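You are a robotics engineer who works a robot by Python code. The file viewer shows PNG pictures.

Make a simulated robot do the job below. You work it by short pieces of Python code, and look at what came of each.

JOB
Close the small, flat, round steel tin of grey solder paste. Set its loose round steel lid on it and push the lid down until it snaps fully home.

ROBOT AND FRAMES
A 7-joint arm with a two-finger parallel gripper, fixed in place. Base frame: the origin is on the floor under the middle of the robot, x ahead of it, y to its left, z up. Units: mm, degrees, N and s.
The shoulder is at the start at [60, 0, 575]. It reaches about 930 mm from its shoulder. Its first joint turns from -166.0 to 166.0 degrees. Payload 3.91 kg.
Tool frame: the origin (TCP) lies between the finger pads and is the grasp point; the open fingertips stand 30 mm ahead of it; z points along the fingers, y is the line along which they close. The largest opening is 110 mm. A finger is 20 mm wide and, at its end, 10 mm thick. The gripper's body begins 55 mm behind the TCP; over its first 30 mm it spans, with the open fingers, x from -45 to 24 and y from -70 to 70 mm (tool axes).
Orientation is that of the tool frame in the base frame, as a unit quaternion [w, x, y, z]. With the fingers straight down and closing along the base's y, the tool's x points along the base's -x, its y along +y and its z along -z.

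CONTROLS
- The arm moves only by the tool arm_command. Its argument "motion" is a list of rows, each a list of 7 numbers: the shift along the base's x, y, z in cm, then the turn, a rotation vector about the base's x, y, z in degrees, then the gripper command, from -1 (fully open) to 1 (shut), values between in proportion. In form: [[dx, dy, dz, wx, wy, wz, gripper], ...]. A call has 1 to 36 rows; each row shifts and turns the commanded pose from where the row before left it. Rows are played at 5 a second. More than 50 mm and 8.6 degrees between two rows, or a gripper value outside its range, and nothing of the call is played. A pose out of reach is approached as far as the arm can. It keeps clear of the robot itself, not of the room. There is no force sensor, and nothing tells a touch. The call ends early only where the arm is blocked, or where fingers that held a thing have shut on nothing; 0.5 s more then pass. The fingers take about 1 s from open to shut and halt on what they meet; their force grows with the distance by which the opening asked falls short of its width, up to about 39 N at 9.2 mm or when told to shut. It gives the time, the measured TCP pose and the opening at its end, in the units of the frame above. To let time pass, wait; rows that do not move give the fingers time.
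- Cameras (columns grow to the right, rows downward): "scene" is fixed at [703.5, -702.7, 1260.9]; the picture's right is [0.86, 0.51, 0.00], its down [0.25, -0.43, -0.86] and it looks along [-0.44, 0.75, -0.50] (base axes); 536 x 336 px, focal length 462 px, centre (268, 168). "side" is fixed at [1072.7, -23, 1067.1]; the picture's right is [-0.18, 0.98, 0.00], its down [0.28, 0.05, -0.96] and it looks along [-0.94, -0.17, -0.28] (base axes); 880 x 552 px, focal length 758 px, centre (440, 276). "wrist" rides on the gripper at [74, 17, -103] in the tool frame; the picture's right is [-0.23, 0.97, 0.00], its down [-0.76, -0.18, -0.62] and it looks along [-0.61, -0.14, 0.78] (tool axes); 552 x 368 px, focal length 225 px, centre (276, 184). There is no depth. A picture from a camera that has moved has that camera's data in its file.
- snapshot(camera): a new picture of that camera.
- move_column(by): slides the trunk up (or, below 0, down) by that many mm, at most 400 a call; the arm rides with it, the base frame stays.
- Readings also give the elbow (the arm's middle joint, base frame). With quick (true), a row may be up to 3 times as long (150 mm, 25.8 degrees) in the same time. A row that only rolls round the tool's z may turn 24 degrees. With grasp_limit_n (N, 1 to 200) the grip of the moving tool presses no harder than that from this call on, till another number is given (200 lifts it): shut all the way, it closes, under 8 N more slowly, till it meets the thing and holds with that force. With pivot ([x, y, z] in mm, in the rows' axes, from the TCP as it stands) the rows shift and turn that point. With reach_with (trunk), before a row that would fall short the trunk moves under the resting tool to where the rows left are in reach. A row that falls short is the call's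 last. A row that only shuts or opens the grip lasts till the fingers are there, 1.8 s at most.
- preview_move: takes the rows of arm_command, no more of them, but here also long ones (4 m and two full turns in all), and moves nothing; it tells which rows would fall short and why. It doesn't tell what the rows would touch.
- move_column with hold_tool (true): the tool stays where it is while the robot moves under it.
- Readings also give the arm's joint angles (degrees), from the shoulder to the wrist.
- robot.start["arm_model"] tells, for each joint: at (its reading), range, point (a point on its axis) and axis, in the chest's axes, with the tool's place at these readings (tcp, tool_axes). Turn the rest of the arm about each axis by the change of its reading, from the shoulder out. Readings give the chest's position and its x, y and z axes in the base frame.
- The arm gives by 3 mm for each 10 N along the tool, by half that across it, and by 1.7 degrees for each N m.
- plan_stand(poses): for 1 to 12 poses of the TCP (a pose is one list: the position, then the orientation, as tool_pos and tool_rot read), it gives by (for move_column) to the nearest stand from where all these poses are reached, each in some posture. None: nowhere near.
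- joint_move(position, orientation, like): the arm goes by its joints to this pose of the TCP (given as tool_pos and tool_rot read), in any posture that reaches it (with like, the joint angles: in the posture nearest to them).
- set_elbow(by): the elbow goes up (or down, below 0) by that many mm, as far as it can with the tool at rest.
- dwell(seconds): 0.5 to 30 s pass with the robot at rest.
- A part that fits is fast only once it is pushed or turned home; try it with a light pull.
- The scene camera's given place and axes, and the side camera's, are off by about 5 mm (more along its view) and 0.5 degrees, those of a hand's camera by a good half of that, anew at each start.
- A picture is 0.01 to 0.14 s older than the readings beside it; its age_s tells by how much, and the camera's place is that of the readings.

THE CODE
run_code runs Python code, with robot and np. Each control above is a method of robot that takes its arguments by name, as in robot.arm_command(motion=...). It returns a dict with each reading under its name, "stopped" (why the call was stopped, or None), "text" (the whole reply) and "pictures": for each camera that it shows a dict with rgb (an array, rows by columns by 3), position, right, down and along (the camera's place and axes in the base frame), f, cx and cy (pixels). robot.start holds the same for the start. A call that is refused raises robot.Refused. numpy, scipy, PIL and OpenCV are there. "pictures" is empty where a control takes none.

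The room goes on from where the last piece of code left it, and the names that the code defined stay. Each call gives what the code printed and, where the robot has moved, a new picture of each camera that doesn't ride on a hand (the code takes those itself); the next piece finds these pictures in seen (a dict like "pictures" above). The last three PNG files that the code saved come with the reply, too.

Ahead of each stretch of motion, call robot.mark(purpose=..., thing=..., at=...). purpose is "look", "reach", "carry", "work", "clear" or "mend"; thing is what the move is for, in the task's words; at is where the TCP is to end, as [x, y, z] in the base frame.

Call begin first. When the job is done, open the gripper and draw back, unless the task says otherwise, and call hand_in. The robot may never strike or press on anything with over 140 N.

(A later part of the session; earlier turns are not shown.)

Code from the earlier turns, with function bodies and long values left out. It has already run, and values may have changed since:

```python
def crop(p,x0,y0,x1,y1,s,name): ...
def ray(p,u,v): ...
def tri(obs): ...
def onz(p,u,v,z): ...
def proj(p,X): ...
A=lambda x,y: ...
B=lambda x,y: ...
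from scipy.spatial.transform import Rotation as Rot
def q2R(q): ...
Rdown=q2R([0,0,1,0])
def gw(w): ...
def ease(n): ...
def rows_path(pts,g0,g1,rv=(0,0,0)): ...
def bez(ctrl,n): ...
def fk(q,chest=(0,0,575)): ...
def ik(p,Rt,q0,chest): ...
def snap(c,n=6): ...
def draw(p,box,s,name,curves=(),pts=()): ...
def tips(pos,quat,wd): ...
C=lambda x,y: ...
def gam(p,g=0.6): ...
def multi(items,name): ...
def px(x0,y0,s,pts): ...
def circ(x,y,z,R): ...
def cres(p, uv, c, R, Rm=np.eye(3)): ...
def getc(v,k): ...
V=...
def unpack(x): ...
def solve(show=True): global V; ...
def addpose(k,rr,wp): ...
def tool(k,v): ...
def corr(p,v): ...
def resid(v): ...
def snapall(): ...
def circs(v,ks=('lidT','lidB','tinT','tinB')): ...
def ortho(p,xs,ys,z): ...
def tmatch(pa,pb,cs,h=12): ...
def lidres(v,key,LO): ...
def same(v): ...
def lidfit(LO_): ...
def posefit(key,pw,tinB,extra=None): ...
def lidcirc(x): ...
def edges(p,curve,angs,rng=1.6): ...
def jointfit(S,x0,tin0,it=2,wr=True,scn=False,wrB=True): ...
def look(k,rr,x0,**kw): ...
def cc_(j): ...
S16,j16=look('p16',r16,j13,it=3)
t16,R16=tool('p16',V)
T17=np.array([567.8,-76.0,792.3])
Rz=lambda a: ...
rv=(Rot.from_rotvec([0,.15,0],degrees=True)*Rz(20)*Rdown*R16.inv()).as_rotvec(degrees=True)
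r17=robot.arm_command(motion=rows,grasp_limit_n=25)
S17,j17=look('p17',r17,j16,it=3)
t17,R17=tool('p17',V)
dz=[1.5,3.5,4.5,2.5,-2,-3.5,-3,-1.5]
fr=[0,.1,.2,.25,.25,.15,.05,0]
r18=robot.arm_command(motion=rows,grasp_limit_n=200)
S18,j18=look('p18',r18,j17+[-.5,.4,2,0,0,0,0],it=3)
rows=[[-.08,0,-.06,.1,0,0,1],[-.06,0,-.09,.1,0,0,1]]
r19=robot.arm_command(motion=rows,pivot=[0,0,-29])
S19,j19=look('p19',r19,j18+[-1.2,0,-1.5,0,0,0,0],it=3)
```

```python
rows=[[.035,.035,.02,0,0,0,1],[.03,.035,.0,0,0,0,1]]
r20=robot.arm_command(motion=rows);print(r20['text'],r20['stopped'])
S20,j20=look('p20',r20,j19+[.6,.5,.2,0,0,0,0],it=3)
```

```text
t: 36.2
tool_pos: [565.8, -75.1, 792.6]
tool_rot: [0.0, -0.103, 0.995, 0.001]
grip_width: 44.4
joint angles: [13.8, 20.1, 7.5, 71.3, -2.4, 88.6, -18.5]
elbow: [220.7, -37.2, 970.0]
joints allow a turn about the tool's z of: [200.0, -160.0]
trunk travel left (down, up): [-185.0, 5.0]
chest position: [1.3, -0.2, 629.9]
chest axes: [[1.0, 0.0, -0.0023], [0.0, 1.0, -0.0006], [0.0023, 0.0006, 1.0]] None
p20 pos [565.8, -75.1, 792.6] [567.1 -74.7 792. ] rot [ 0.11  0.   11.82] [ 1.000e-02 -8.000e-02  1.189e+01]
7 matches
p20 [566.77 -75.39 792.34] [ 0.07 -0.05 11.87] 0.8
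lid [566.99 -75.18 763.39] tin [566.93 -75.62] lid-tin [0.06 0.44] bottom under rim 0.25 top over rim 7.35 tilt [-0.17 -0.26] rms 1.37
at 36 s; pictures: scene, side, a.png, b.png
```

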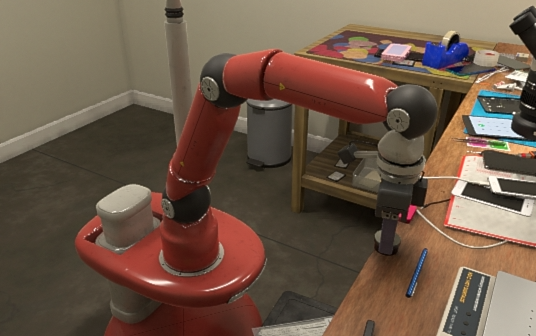

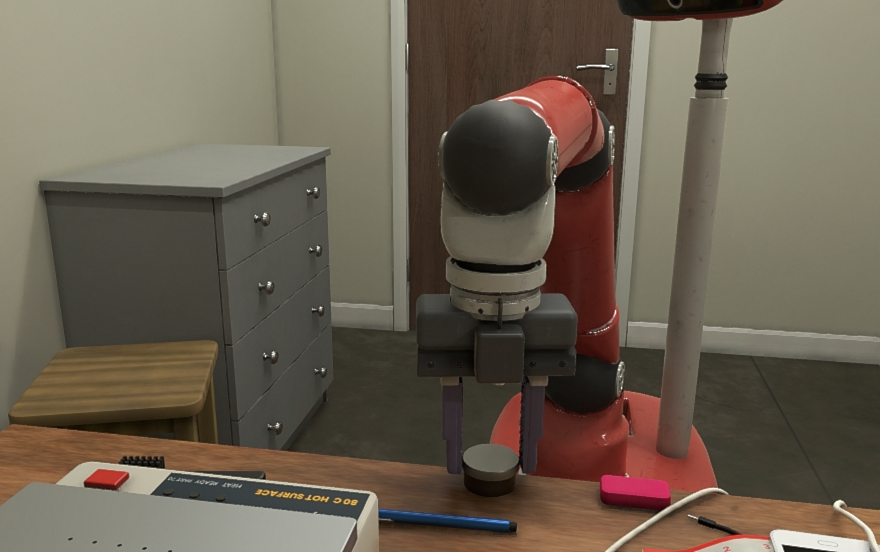

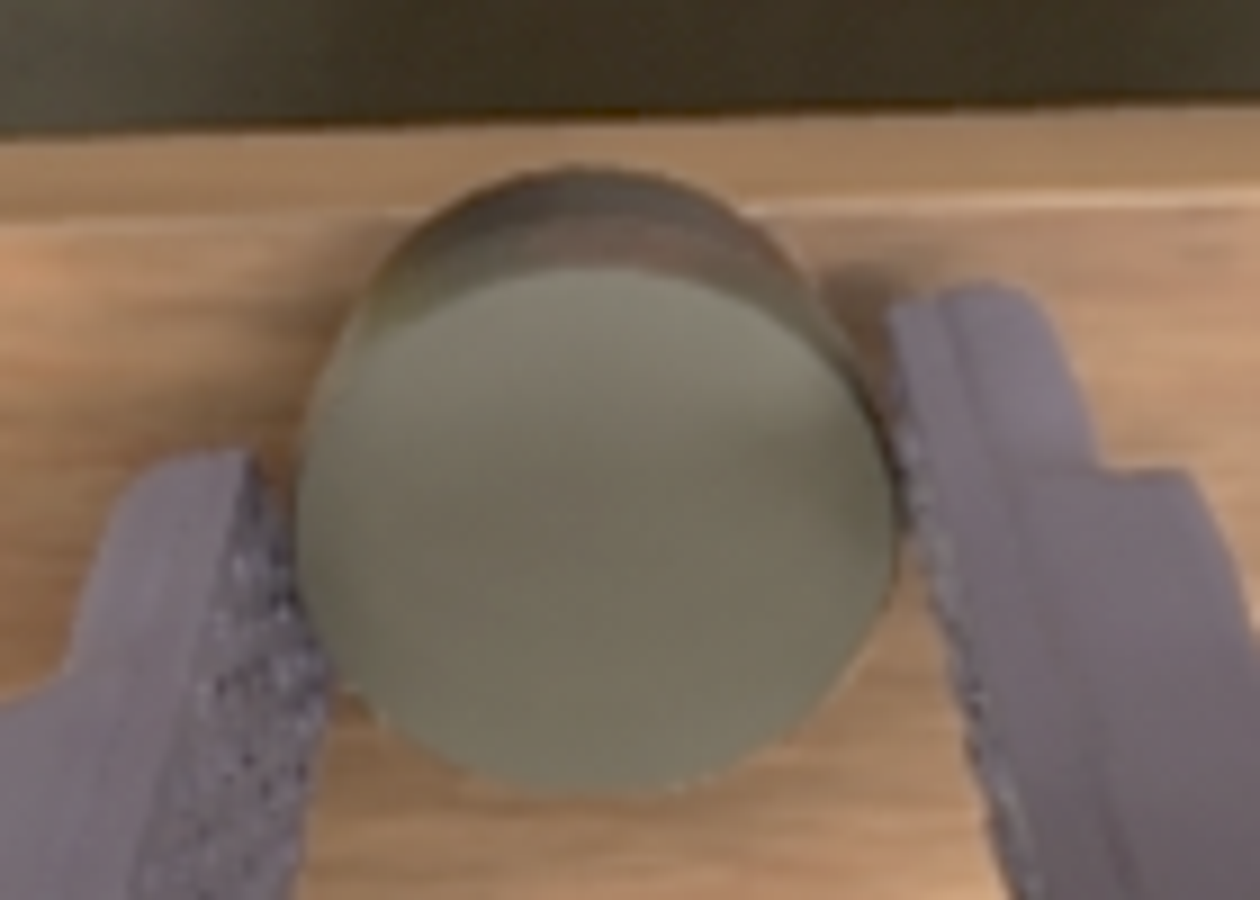

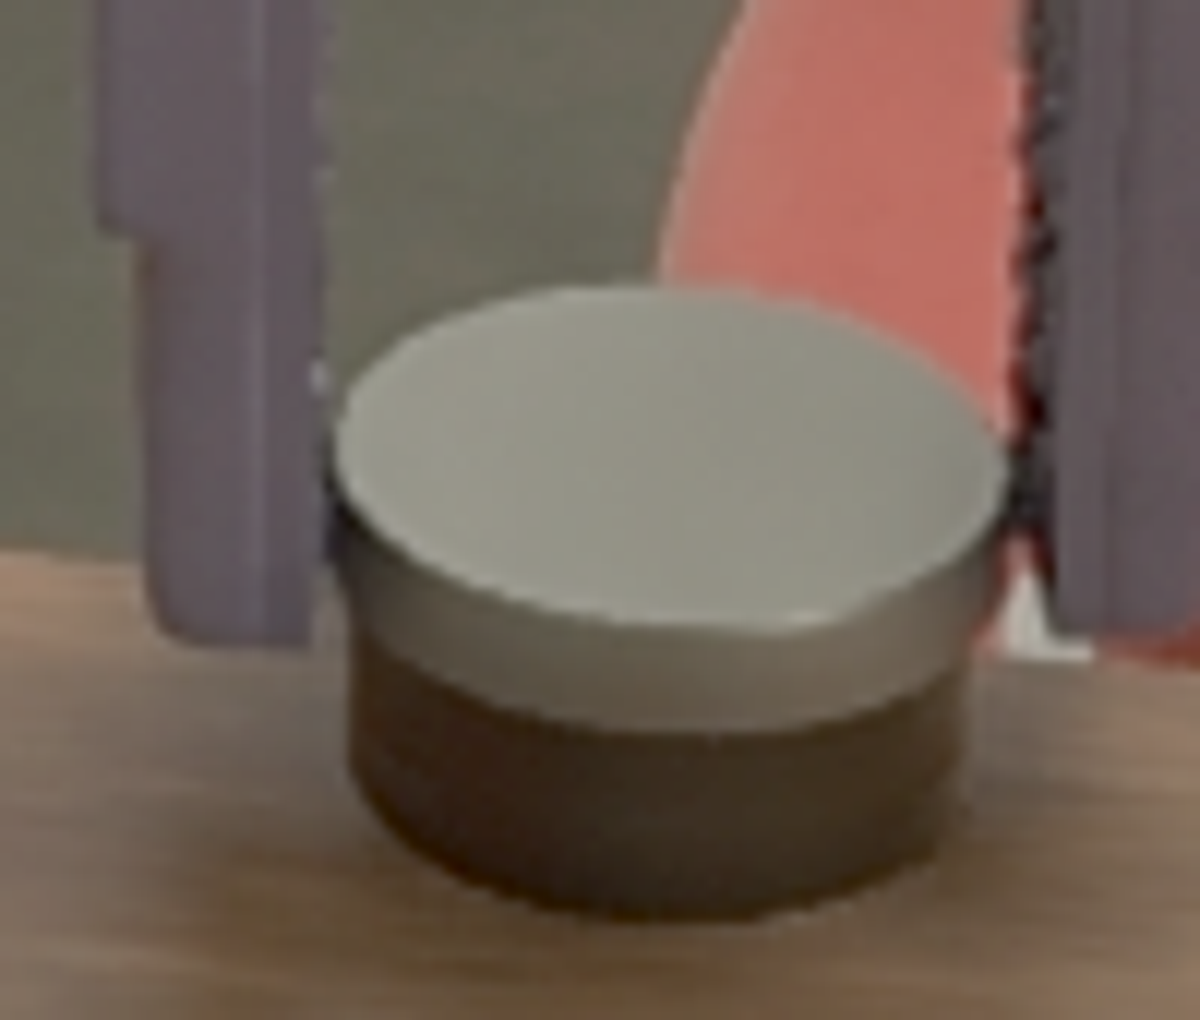

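```python
robot.mark(purpose="work",thing="round steel lid",at=[566.7,-75.7,788.3])
rows=[[-.01,-.035,-.02,0,0,0,1],[0,0,-.1,0,0,0,1],[0,0,-.15,0,0,0,1],[0,0,-.13,0,0,0,1]]
r21=robot.arm_command(motion=rows);print(r21['text'],r21['stopped'])
S21,j21=look('p21',r21,j20+[0,-.3,r21['tool_pos'][2]-792.6,0,0,0,0],it=3)
```

```text
t: 37.2
tool_pos: [566.4, -75.3, 791.8]
tool_rot: [0.003, -0.103, 0.995, -0.003]
grip_width: 44.4
joint angles: [13.7, 19.9, 7.5, 71.8, -2.6, 88.0, -18.4]
elbow: [219.8, -34.5, 968.4]
joints allow a turn about the tool's z of: [200.0, -160.0]
trunk travel left (down, up): [-185.0, 5.0]
chest position: [1.0, -0.3, 630.1]
chest axes: [[1.0, -0.0001, -0.0017], [0.0001, 1.0, -0.0005], [0.0017, 0.0005, 1.0]] None
p21 pos [566.4, -75.3, 791.8] [566.  -74.6 790.7] rot [-0.34 -0.34 11.82] [-0.23 -0.37 11.89]
7 matches
p21 [566.54 -75.28 791.26] [-0.28 -0.36 11.87] 1.1
lid [566.83 -75.2  762.47] tin [566.86 -75.56] lid-tin [-0.04  0.36] bottom under rim 1.17 top over rim 6.43 tilt [-0.67 -0.44] rms 1.49
at 37 s; pictures: scene, side, a.png, b.png
```

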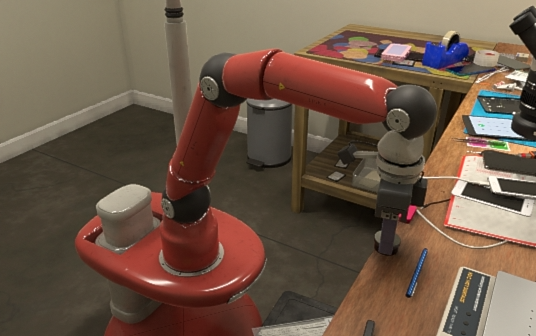

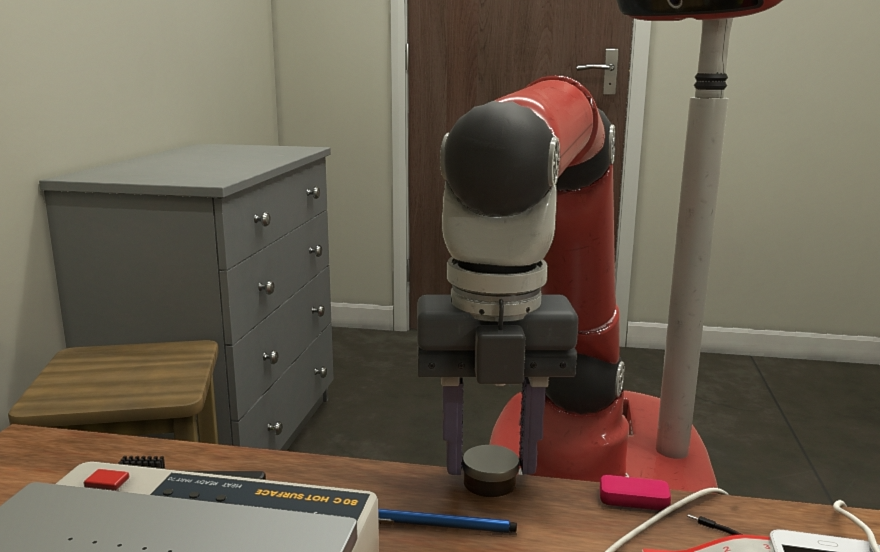

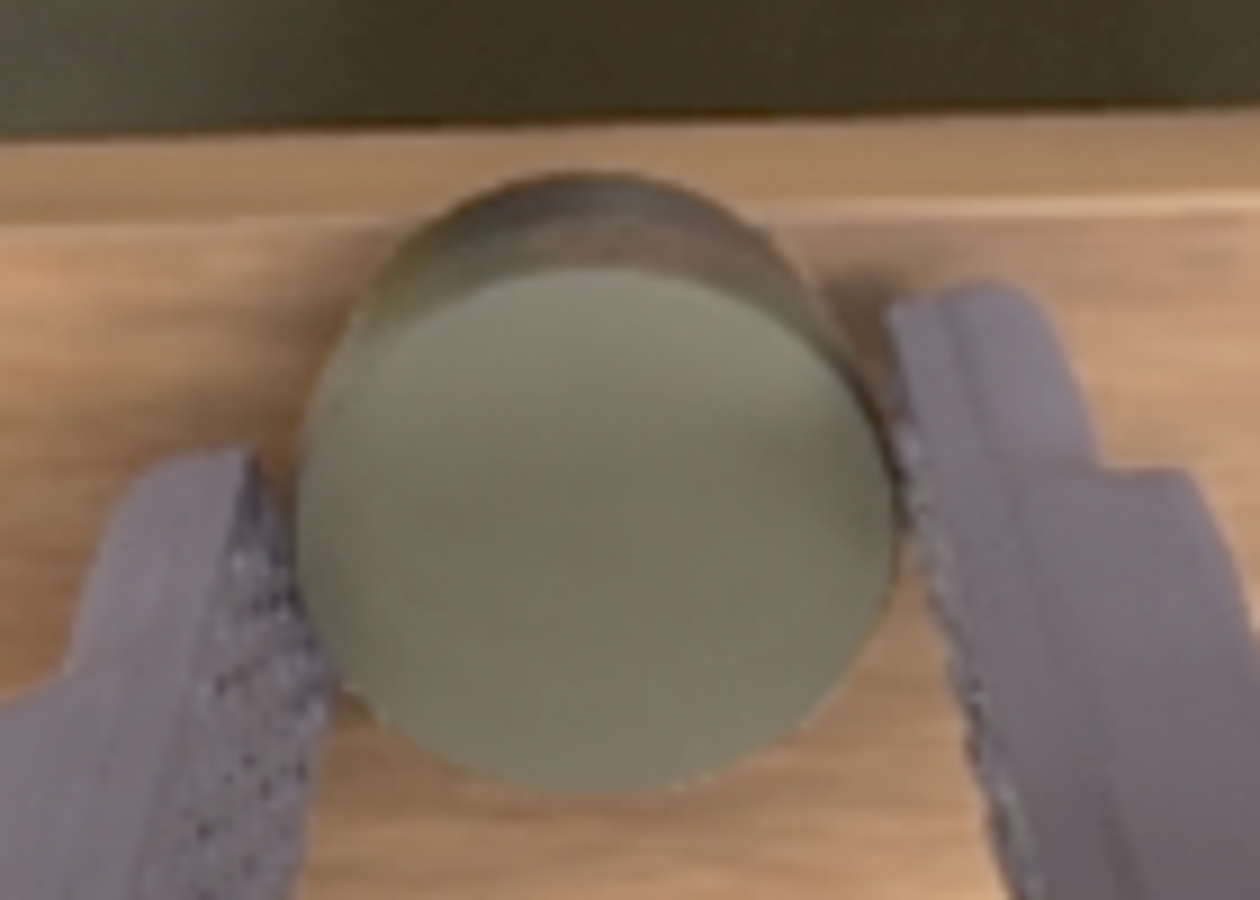

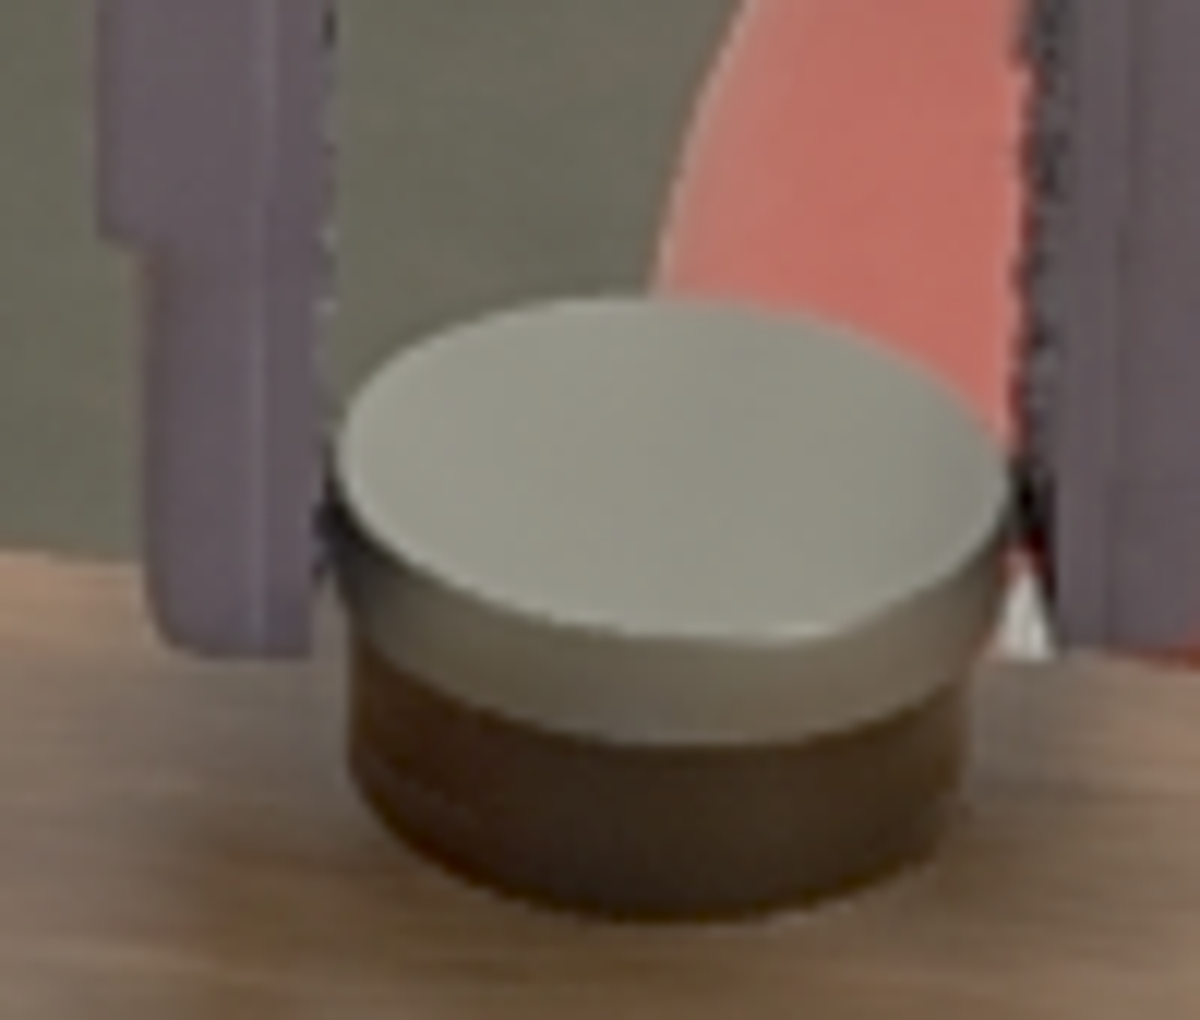

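```python
robot.mark(purpose="mend",thing="round steel lid",at=[566.7,-75.7,792])
rows=[[0,0,.17,0,0,0,1],[0,0,.17,0,0,0,1],[0,-.01,.06,0,0,-1.5,1],[0,-.01,-.02,0,0,-1.5,1]]
r22=robot.arm_command(motion=rows);print(r22['text'],r22['stopped'])
S22,j22=look('p22',r22,j20+[0,-.3,0,0,0,0,0],it=3)
```

```text
t: 38.3
tool_pos: [564.5, -77.2, 793.8]
tool_rot: [-0.001, -0.078, 0.997, 0.002]
grip_width: 44.4
joint angles: [13.5, 20.1, 7.0, 71.4, -2.2, 88.8, -15.8]
elbow: [221.5, -33.9, 969.1]
joints allow a turn about the tool's z of: [200.0, -170.0]
trunk travel left (down, up): [-185.0, 5.0]
chest position: [1.3, -0.2, 629.9]
chest axes: [[1.0, 0.0, -0.0022], [0.0, 1.0, -0.0006], [0.0022, 0.0006, 1.0]] None
p22 pos [564.5, -77.2, 793.8] [565.5 -75.5 791.7] rot [0.23 0.11 8.95] [0.2  0.07 9.  ]
7 matches
p22 [565.71 -76.01 792.36] [0.24 0.07 8.99] 1.0
lid [566.12 -75.67 762.82] tin [566.82 -75.53] lid-tin [-0.7  -0.14] bottom under rim 0.82 top over rim 6.78 tilt [-0.13 -0.05] rms 1.27
at 38 s; pictures: scene, side, a.png, b.png
```

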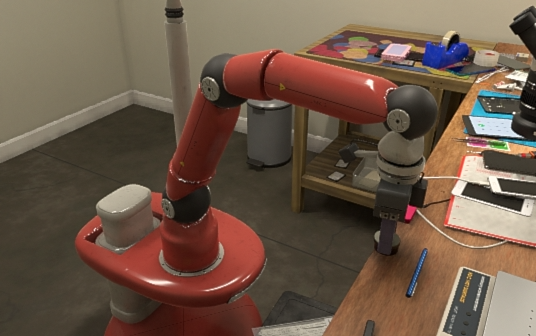

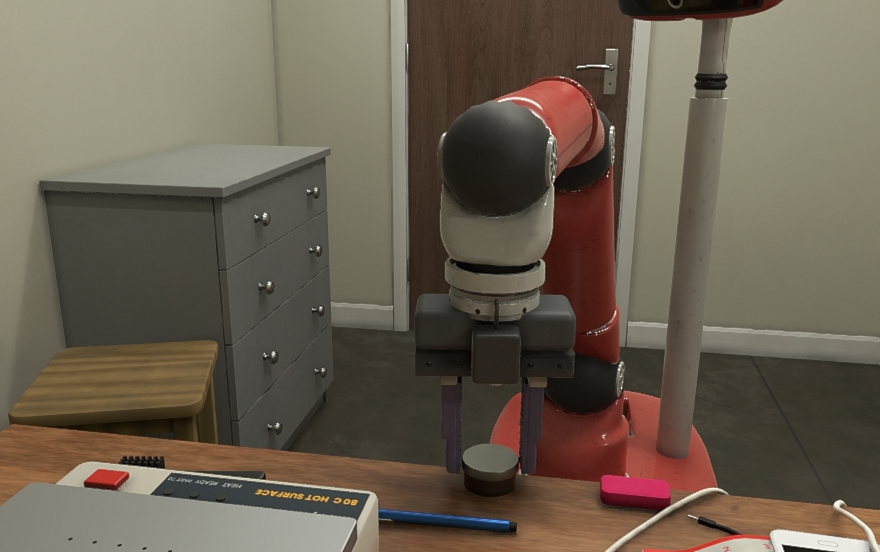

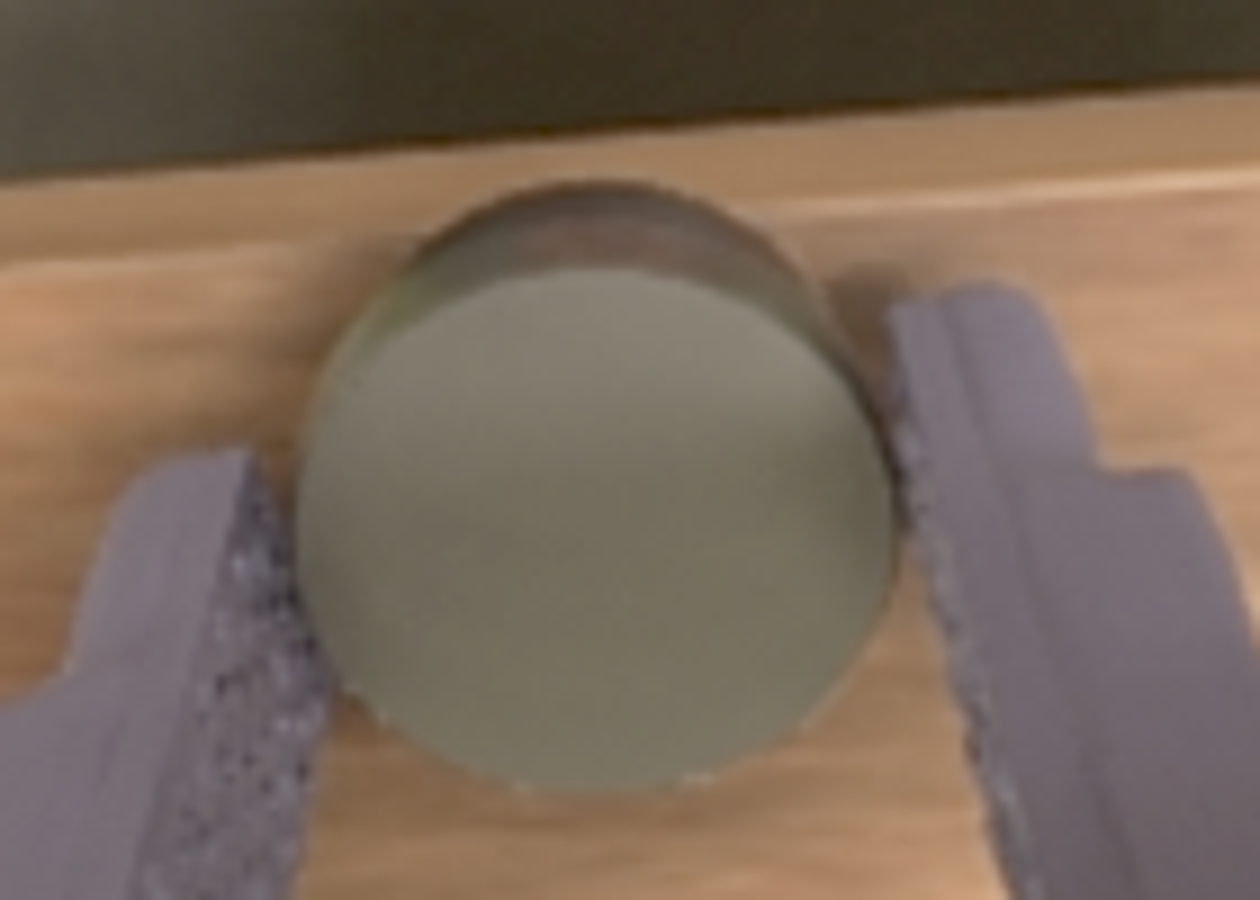

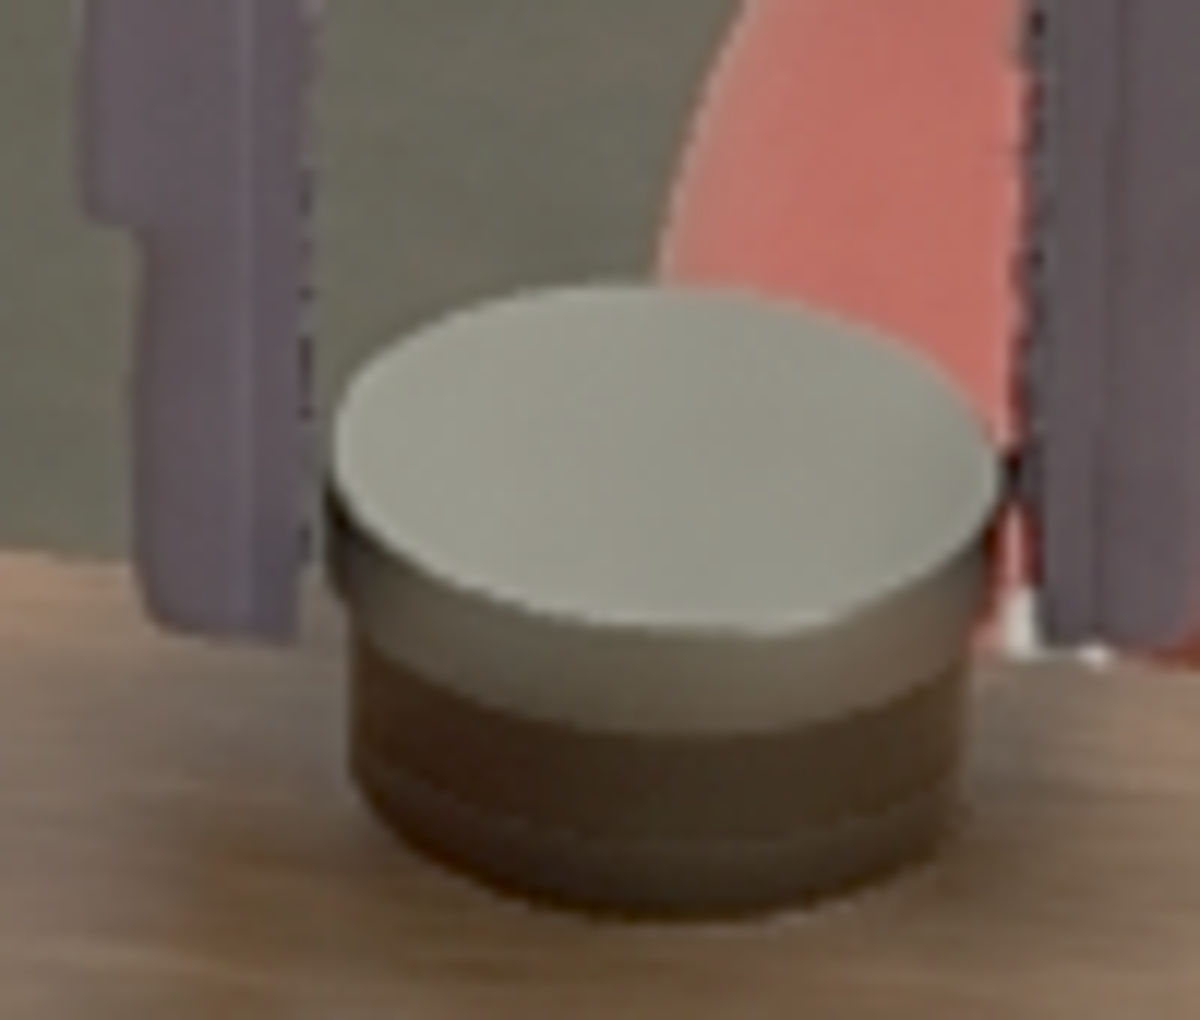

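```python
rows=[[.03,0,.01,0,0,0,1],[.025,0.005,.0,0,0,0,1]]
r23=robot.arm_command(motion=rows);print(r23['text'],r23['stopped'])
S23,j23=look('p23',r23,j22+[.6,.1,.2,0,0,0,0],it=3)
```

```text
t: 38.8
tool_pos: [565.5, -75.9, 792.2]
tool_rot: [-0.001, -0.078, 0.997, 0.002]
grip_width: 44.4
joint angles: [13.4, 20.2, 7.0, 71.1, -2.2, 88.9, -15.7]
elbow: [220.5, -32.7, 968.7]
joints allow a turn about the tool's z of: [200.0, -170.0]
trunk travel left (down, up): [-185.0, 5.0]
chest position: [1.3, -0.2, 629.9]
chest axes: [[1.0, 0.0, -0.0023], [0.0, 1.0, -0.0006], [0.0023, 0.0006, 1.0]] None
p23 pos [565.5, -75.9, 792.2] [565.9 -74.2 791.9] rot [0.23 0.11 8.95] [0.18 0.11 9.01]
7 matches
p23 [566.66 -75.64 792.58] [0.17 0.09 9.  ] 1.5
lid [566.88 -75.35 763.42] tin [566.85 -75.63] lid-tin [0.03 0.28] bottom under rim 0.23 top over rim 7.38 tilt [-0.18  0.05] rms 1.35
at 39 s; pictures: scene, side, a.png, b.png
```

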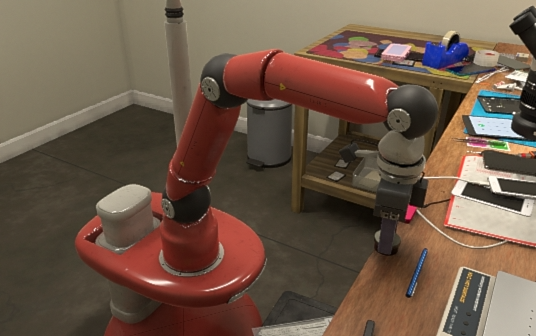

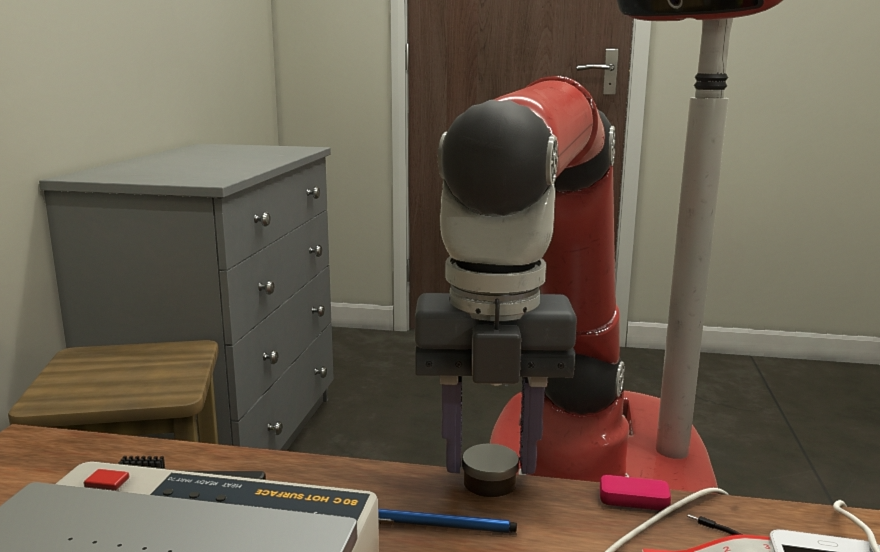

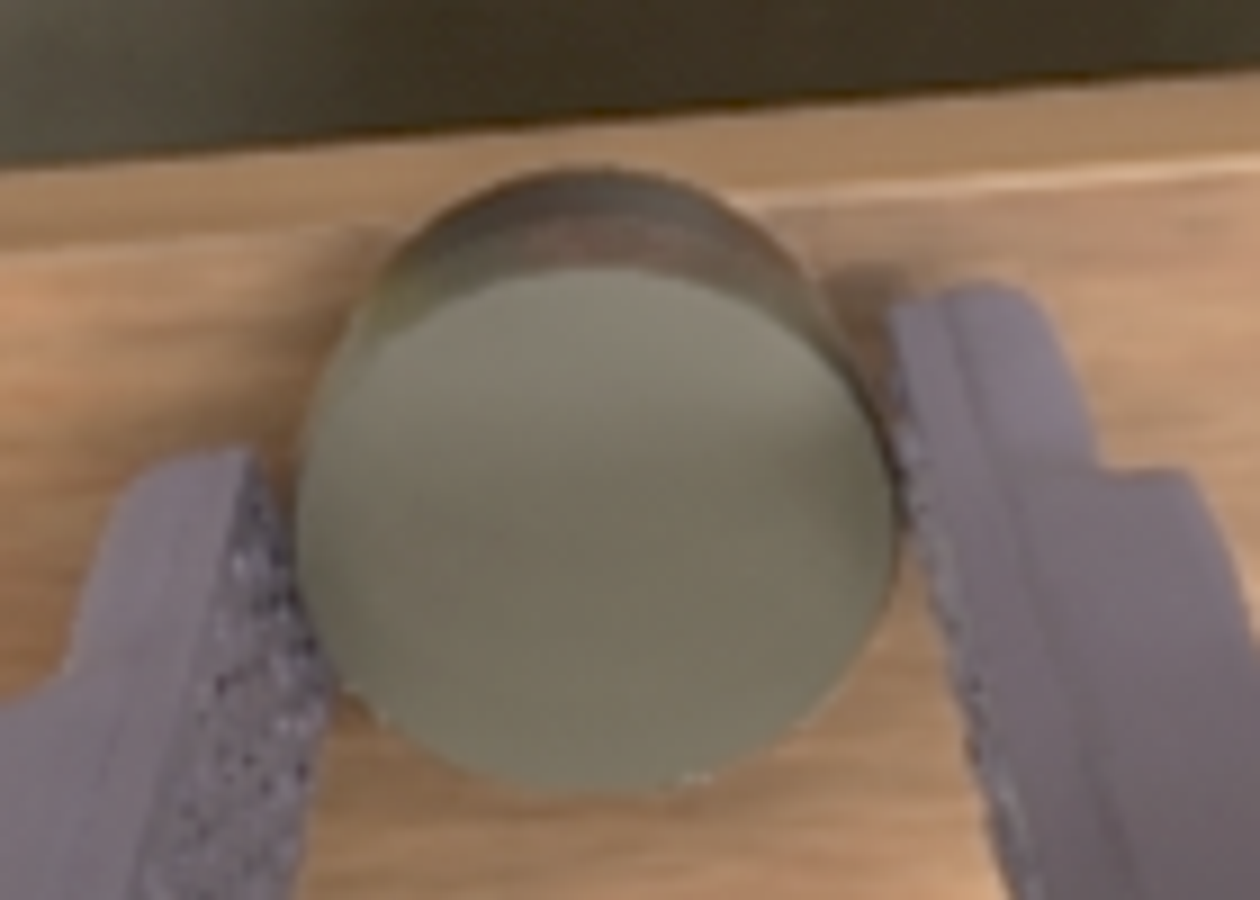

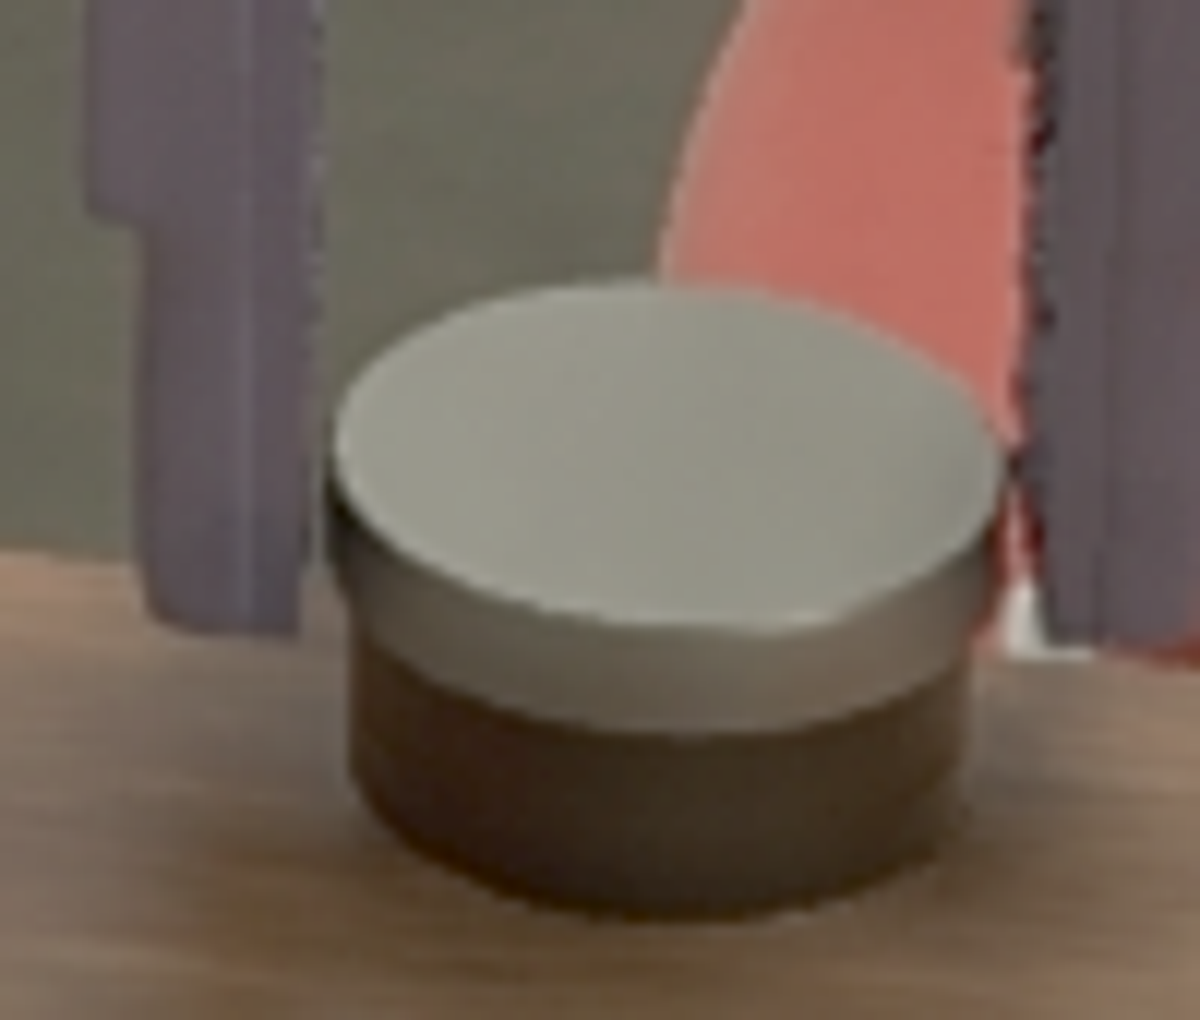

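```python
robot.mark(purpose="work",thing="round steel lid",at=[566.6,-75.8,788.5])
rows=[[-.005,-.03,-.02,0,0,0,1],[0,0,-.1,0,0,0,1],[0,0,-.15,0,0,0,1],[0,0,-.13,0,0,0,1]]
r24=robot.arm_command(motion=rows);print(r24['text'],r24['stopped'])
S24,j24=look('p24',r24,j23+[0,-.3,r24['tool_pos'][2]-792.6,0,0,0,0],it=3)
```

```text
t: 39.8
tool_pos: [568.0, -75.7, 791.9]
tool_rot: [0.002, -0.078, 0.997, 0.001]
grip_width: 44.4
joint angles: [13.4, 20.1, 7.0, 71.4, -2.3, 88.4, -15.7]
elbow: [220.6, -32.0, 972.5]
joints allow a turn about the tool's z of: [200.0, -170.0]
trunk travel left (down, up): [-185.0, 5.0]
chest position: [0.9, -0.2, 630.1]
chest axes: [[1.0, 0.0, -0.0016], [0.0, 1.0, -0.0007], [0.0016, 0.0007, 1.0]] None
p24 pos [568.0, -75.7, 791.9] [567.3 -75.5 791.3] rot [ 0.11 -0.23  8.95] [-0.02 -0.22  9.06]
7 matches
p24 [566.97 -75.77 791.31] [ 0.05 -0.22  8.99] 1.2
lid [567.14 -75.32 762.64] tin [567.12 -75.66] lid-tin [0.02 0.34] bottom under rim 1.01 top over rim 6.6 tilt [-0.5  -0.27] rms 1.59
at 40 s; pictures: scene, side, a.png, b.png
```

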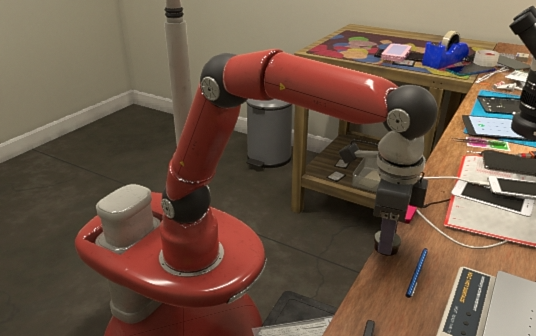

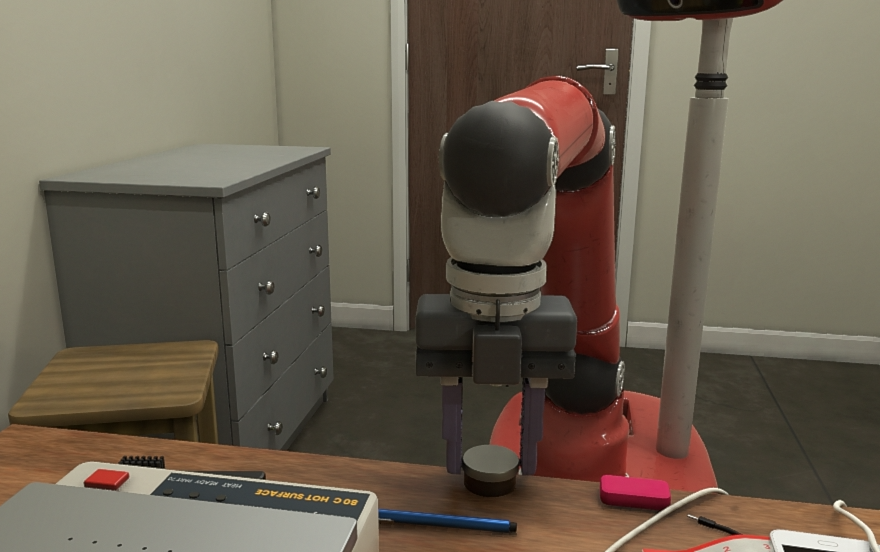

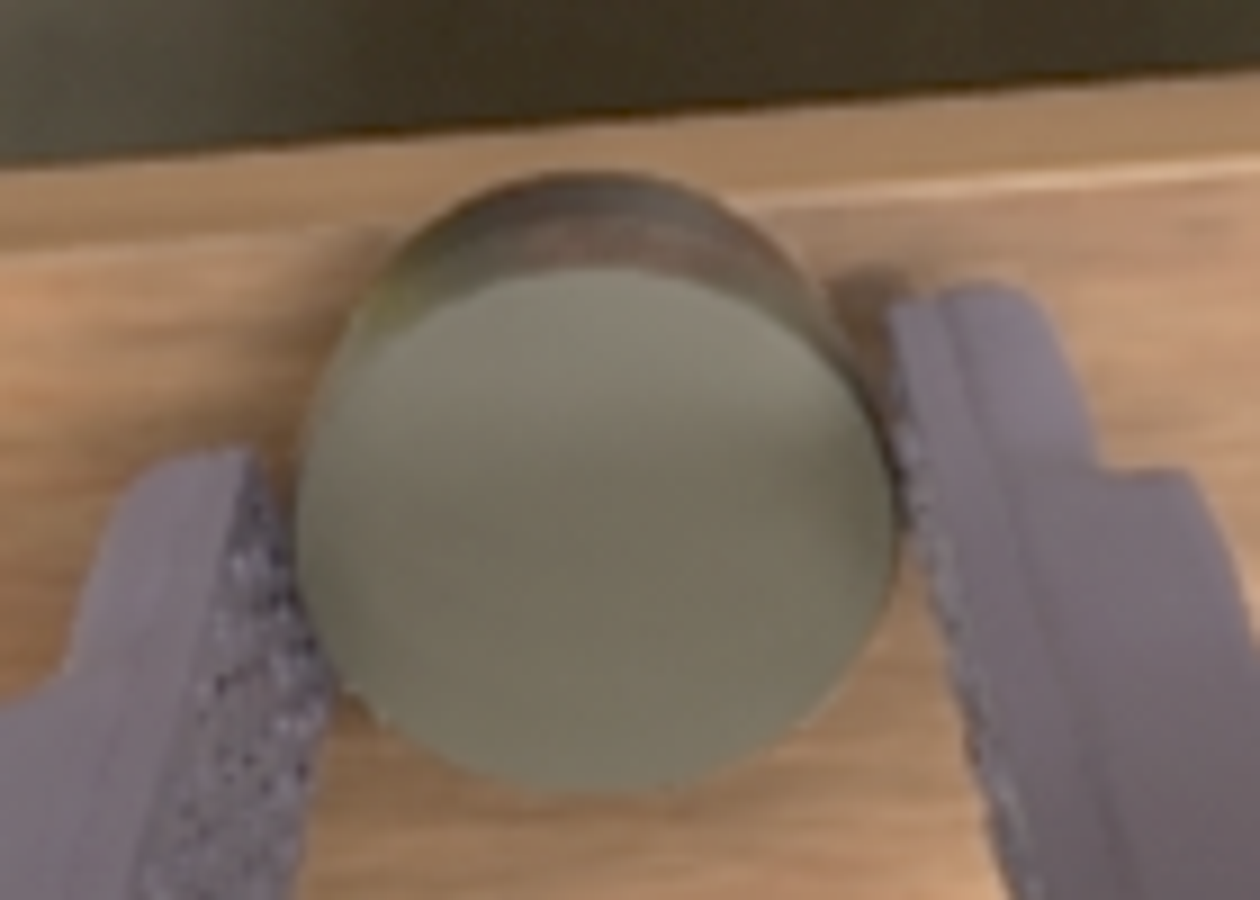

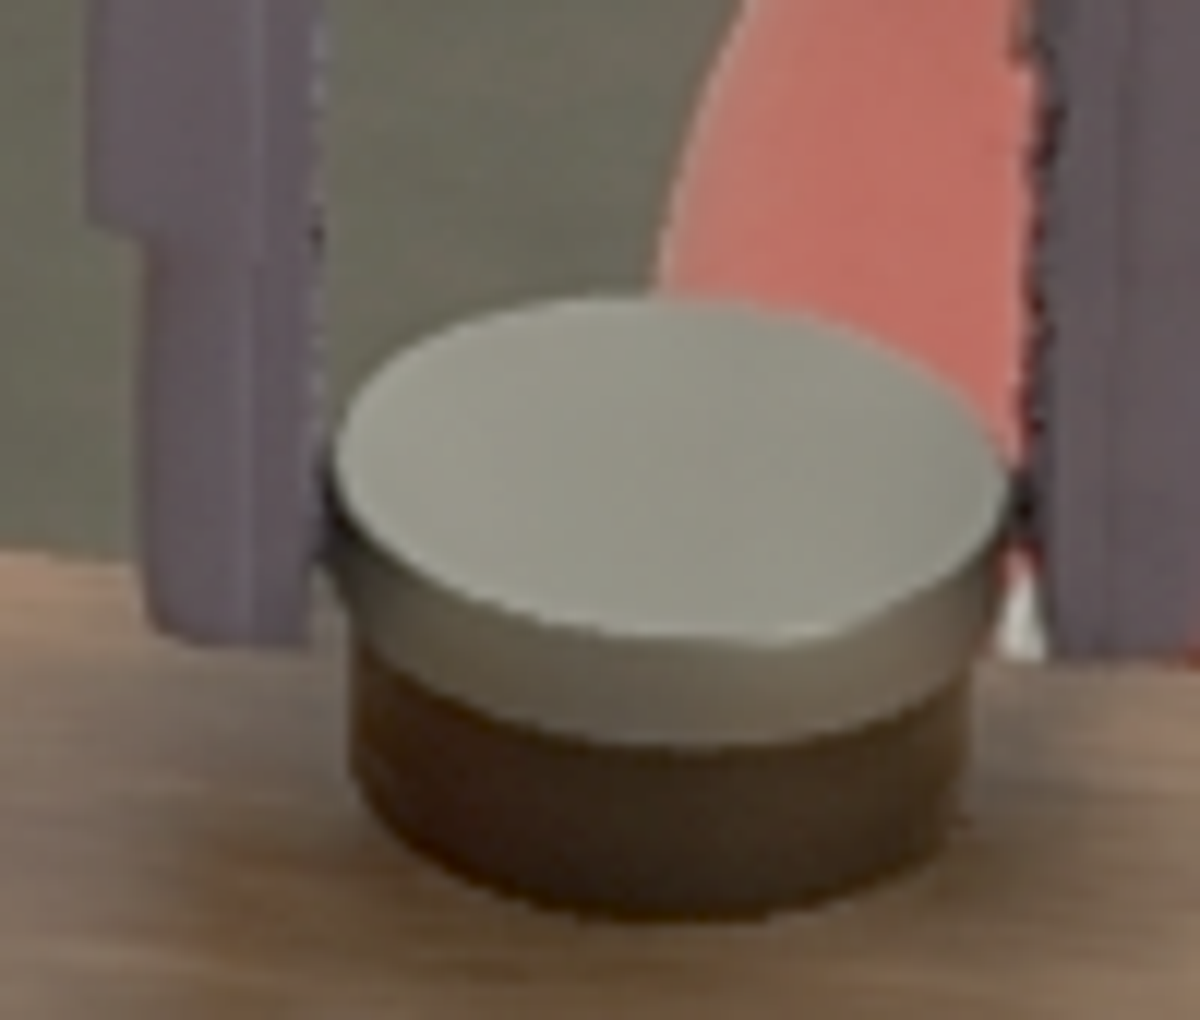

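```python
rows=[[0,-.005,-.1,0,.08,0,1] for _ in range(6)]
r25=robot.arm_command(motion=rows,pivot=[0,0,-29]);print(r25['text'],r25['stopped'])
S25,j25=look('p25',r25,j24+[0,0,min(0,r25['tool_pos'][2]-791.3),0,0,0,0],it=3)
```

```text
t: 41.3
tool_pos: [566.9, -75.3, 787.1]
tool_rot: [-0.003, -0.076, 0.997, 0.003]
grip_width: 44.3
joint angles: [13.5, 20.6, 7.0, 71.5, -2.1, 88.4, -15.7]
elbow: [220.9, -31.5, 968.0]
joints allow a turn about the tool's z of: [200.0, -170.0]
trunk travel left (down, up): [-185.0, 5.0]
chest position: [-0.3, 1.4, 631.5]
chest axes: [[1.0, 0.0001, -0.001], [-0.0001, 1.0, -0.0008], [0.001, 0.0008, 1.0]] None
p25 pos [566.9, -75.3, 787.1] [566.5 -75.5 786.6] rot [0.34 0.34 8.72] [0.37 0.3  8.92]
7 matches
p25 [567.24 -75.82 787.35] [0.33 0.32 8.87] 0.8
lid [567.12 -75.7  759.83] tin [567.11 -75.55] lid-tin [ 0.01 -0.16] bottom under rim 3.82 top over rim 3.79 tilt [-3.5   3.46] rms 1.32
at 41 s; pictures: scene, side, a.png, b.png
```

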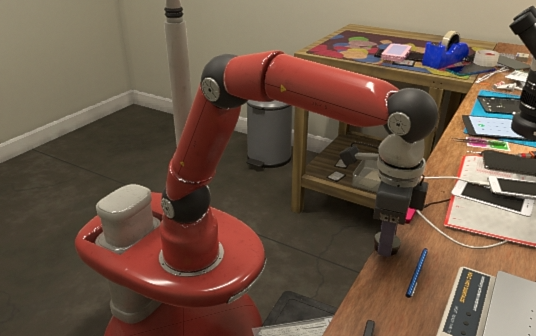

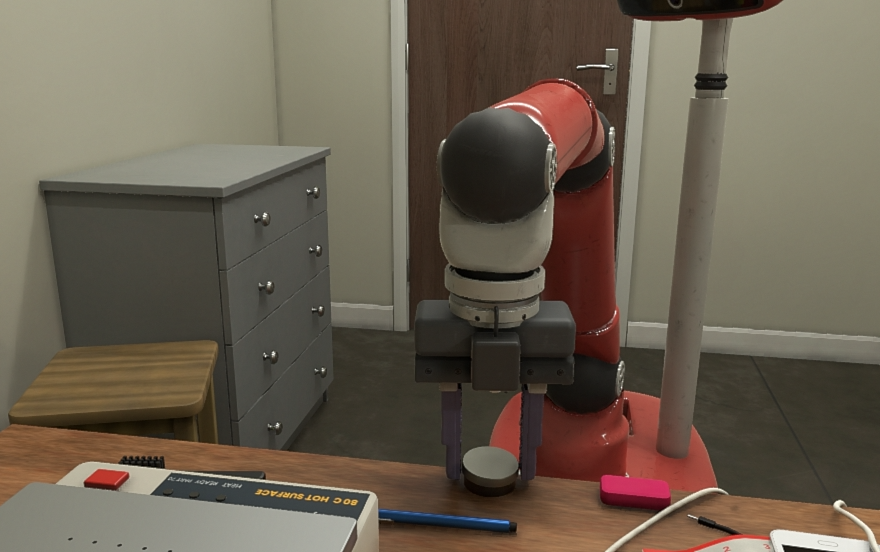

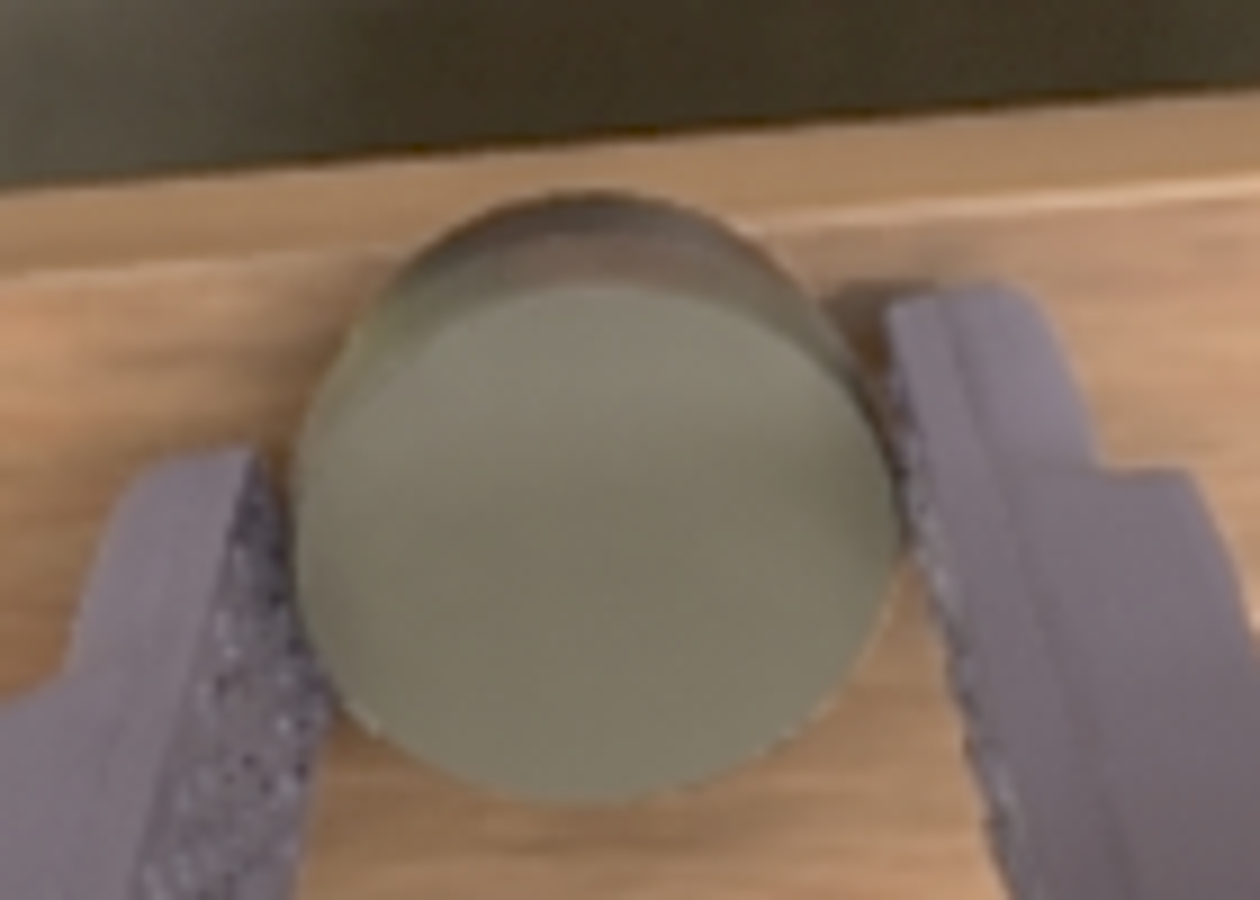

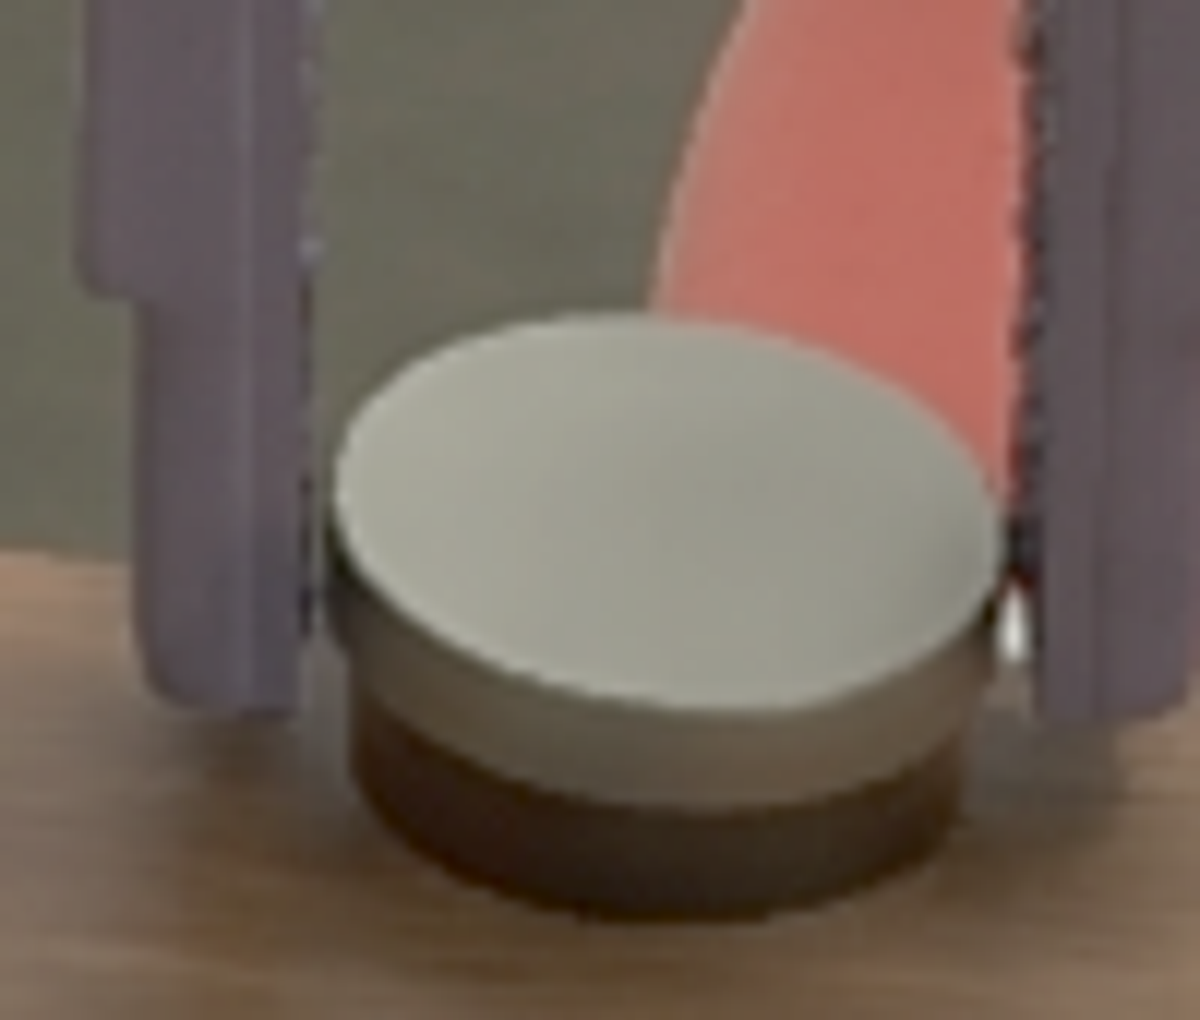

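```python
robot.mark(purpose="work",thing="round steel lid",at=[566,-77,785])
rows=[[0,0,-.08,.4,-.4,0,1] for _ in range(6)]
r26=robot.arm_command(motion=rows,pivot=[0,0,-25]);print(r26['text'],r26['stopped'])
S26,j26=look('p26',r26,np.r_[j25[:2],j25[2]-1.3,-1,1,j25[5:]],it=4)
```

```text
t: 42.6
tool_pos: [566.4, -77.1, 785.7]
tool_rot: [0.02, -0.076, 0.997, 0.019]
grip_width: 44.2
joint angles: [14.9, 19.1, 7.1, 74.3, 0.4, 85.0, -16.9]
elbow: [216.1, -37.2, 969.9]
joints allow a turn about the tool's z of: [200.0, -200.0]
trunk travel left (down, up): [-185.0, 5.0]
chest position: [-0.3, 1.6, 631.6]
chest axes: [[1.0, 0.0001, -0.0009], [-0.0002, 1.0, -0.0011], [0.0009, 0.0011, 1.0]] None
p26 pos [566.4, -77.1, 785.7] [565.2 -76.5 784.4] rot [ 2.18 -2.29  8.72] [ 2.26 -2.38  8.73]
7 matches
p26 [565.93 -76.94 784.77] [ 2.22 -2.35  8.73] 0.6
lid [567.15 -75.79 757.84] tin [566.94 -75.68] lid-tin [ 0.21 -0.11] bottom under rim 5.81 top over rim 1.8 tilt [-0.38 -0.32] rms 1.55
at 43 s; pictures: scene, side, a.png, b.png
```

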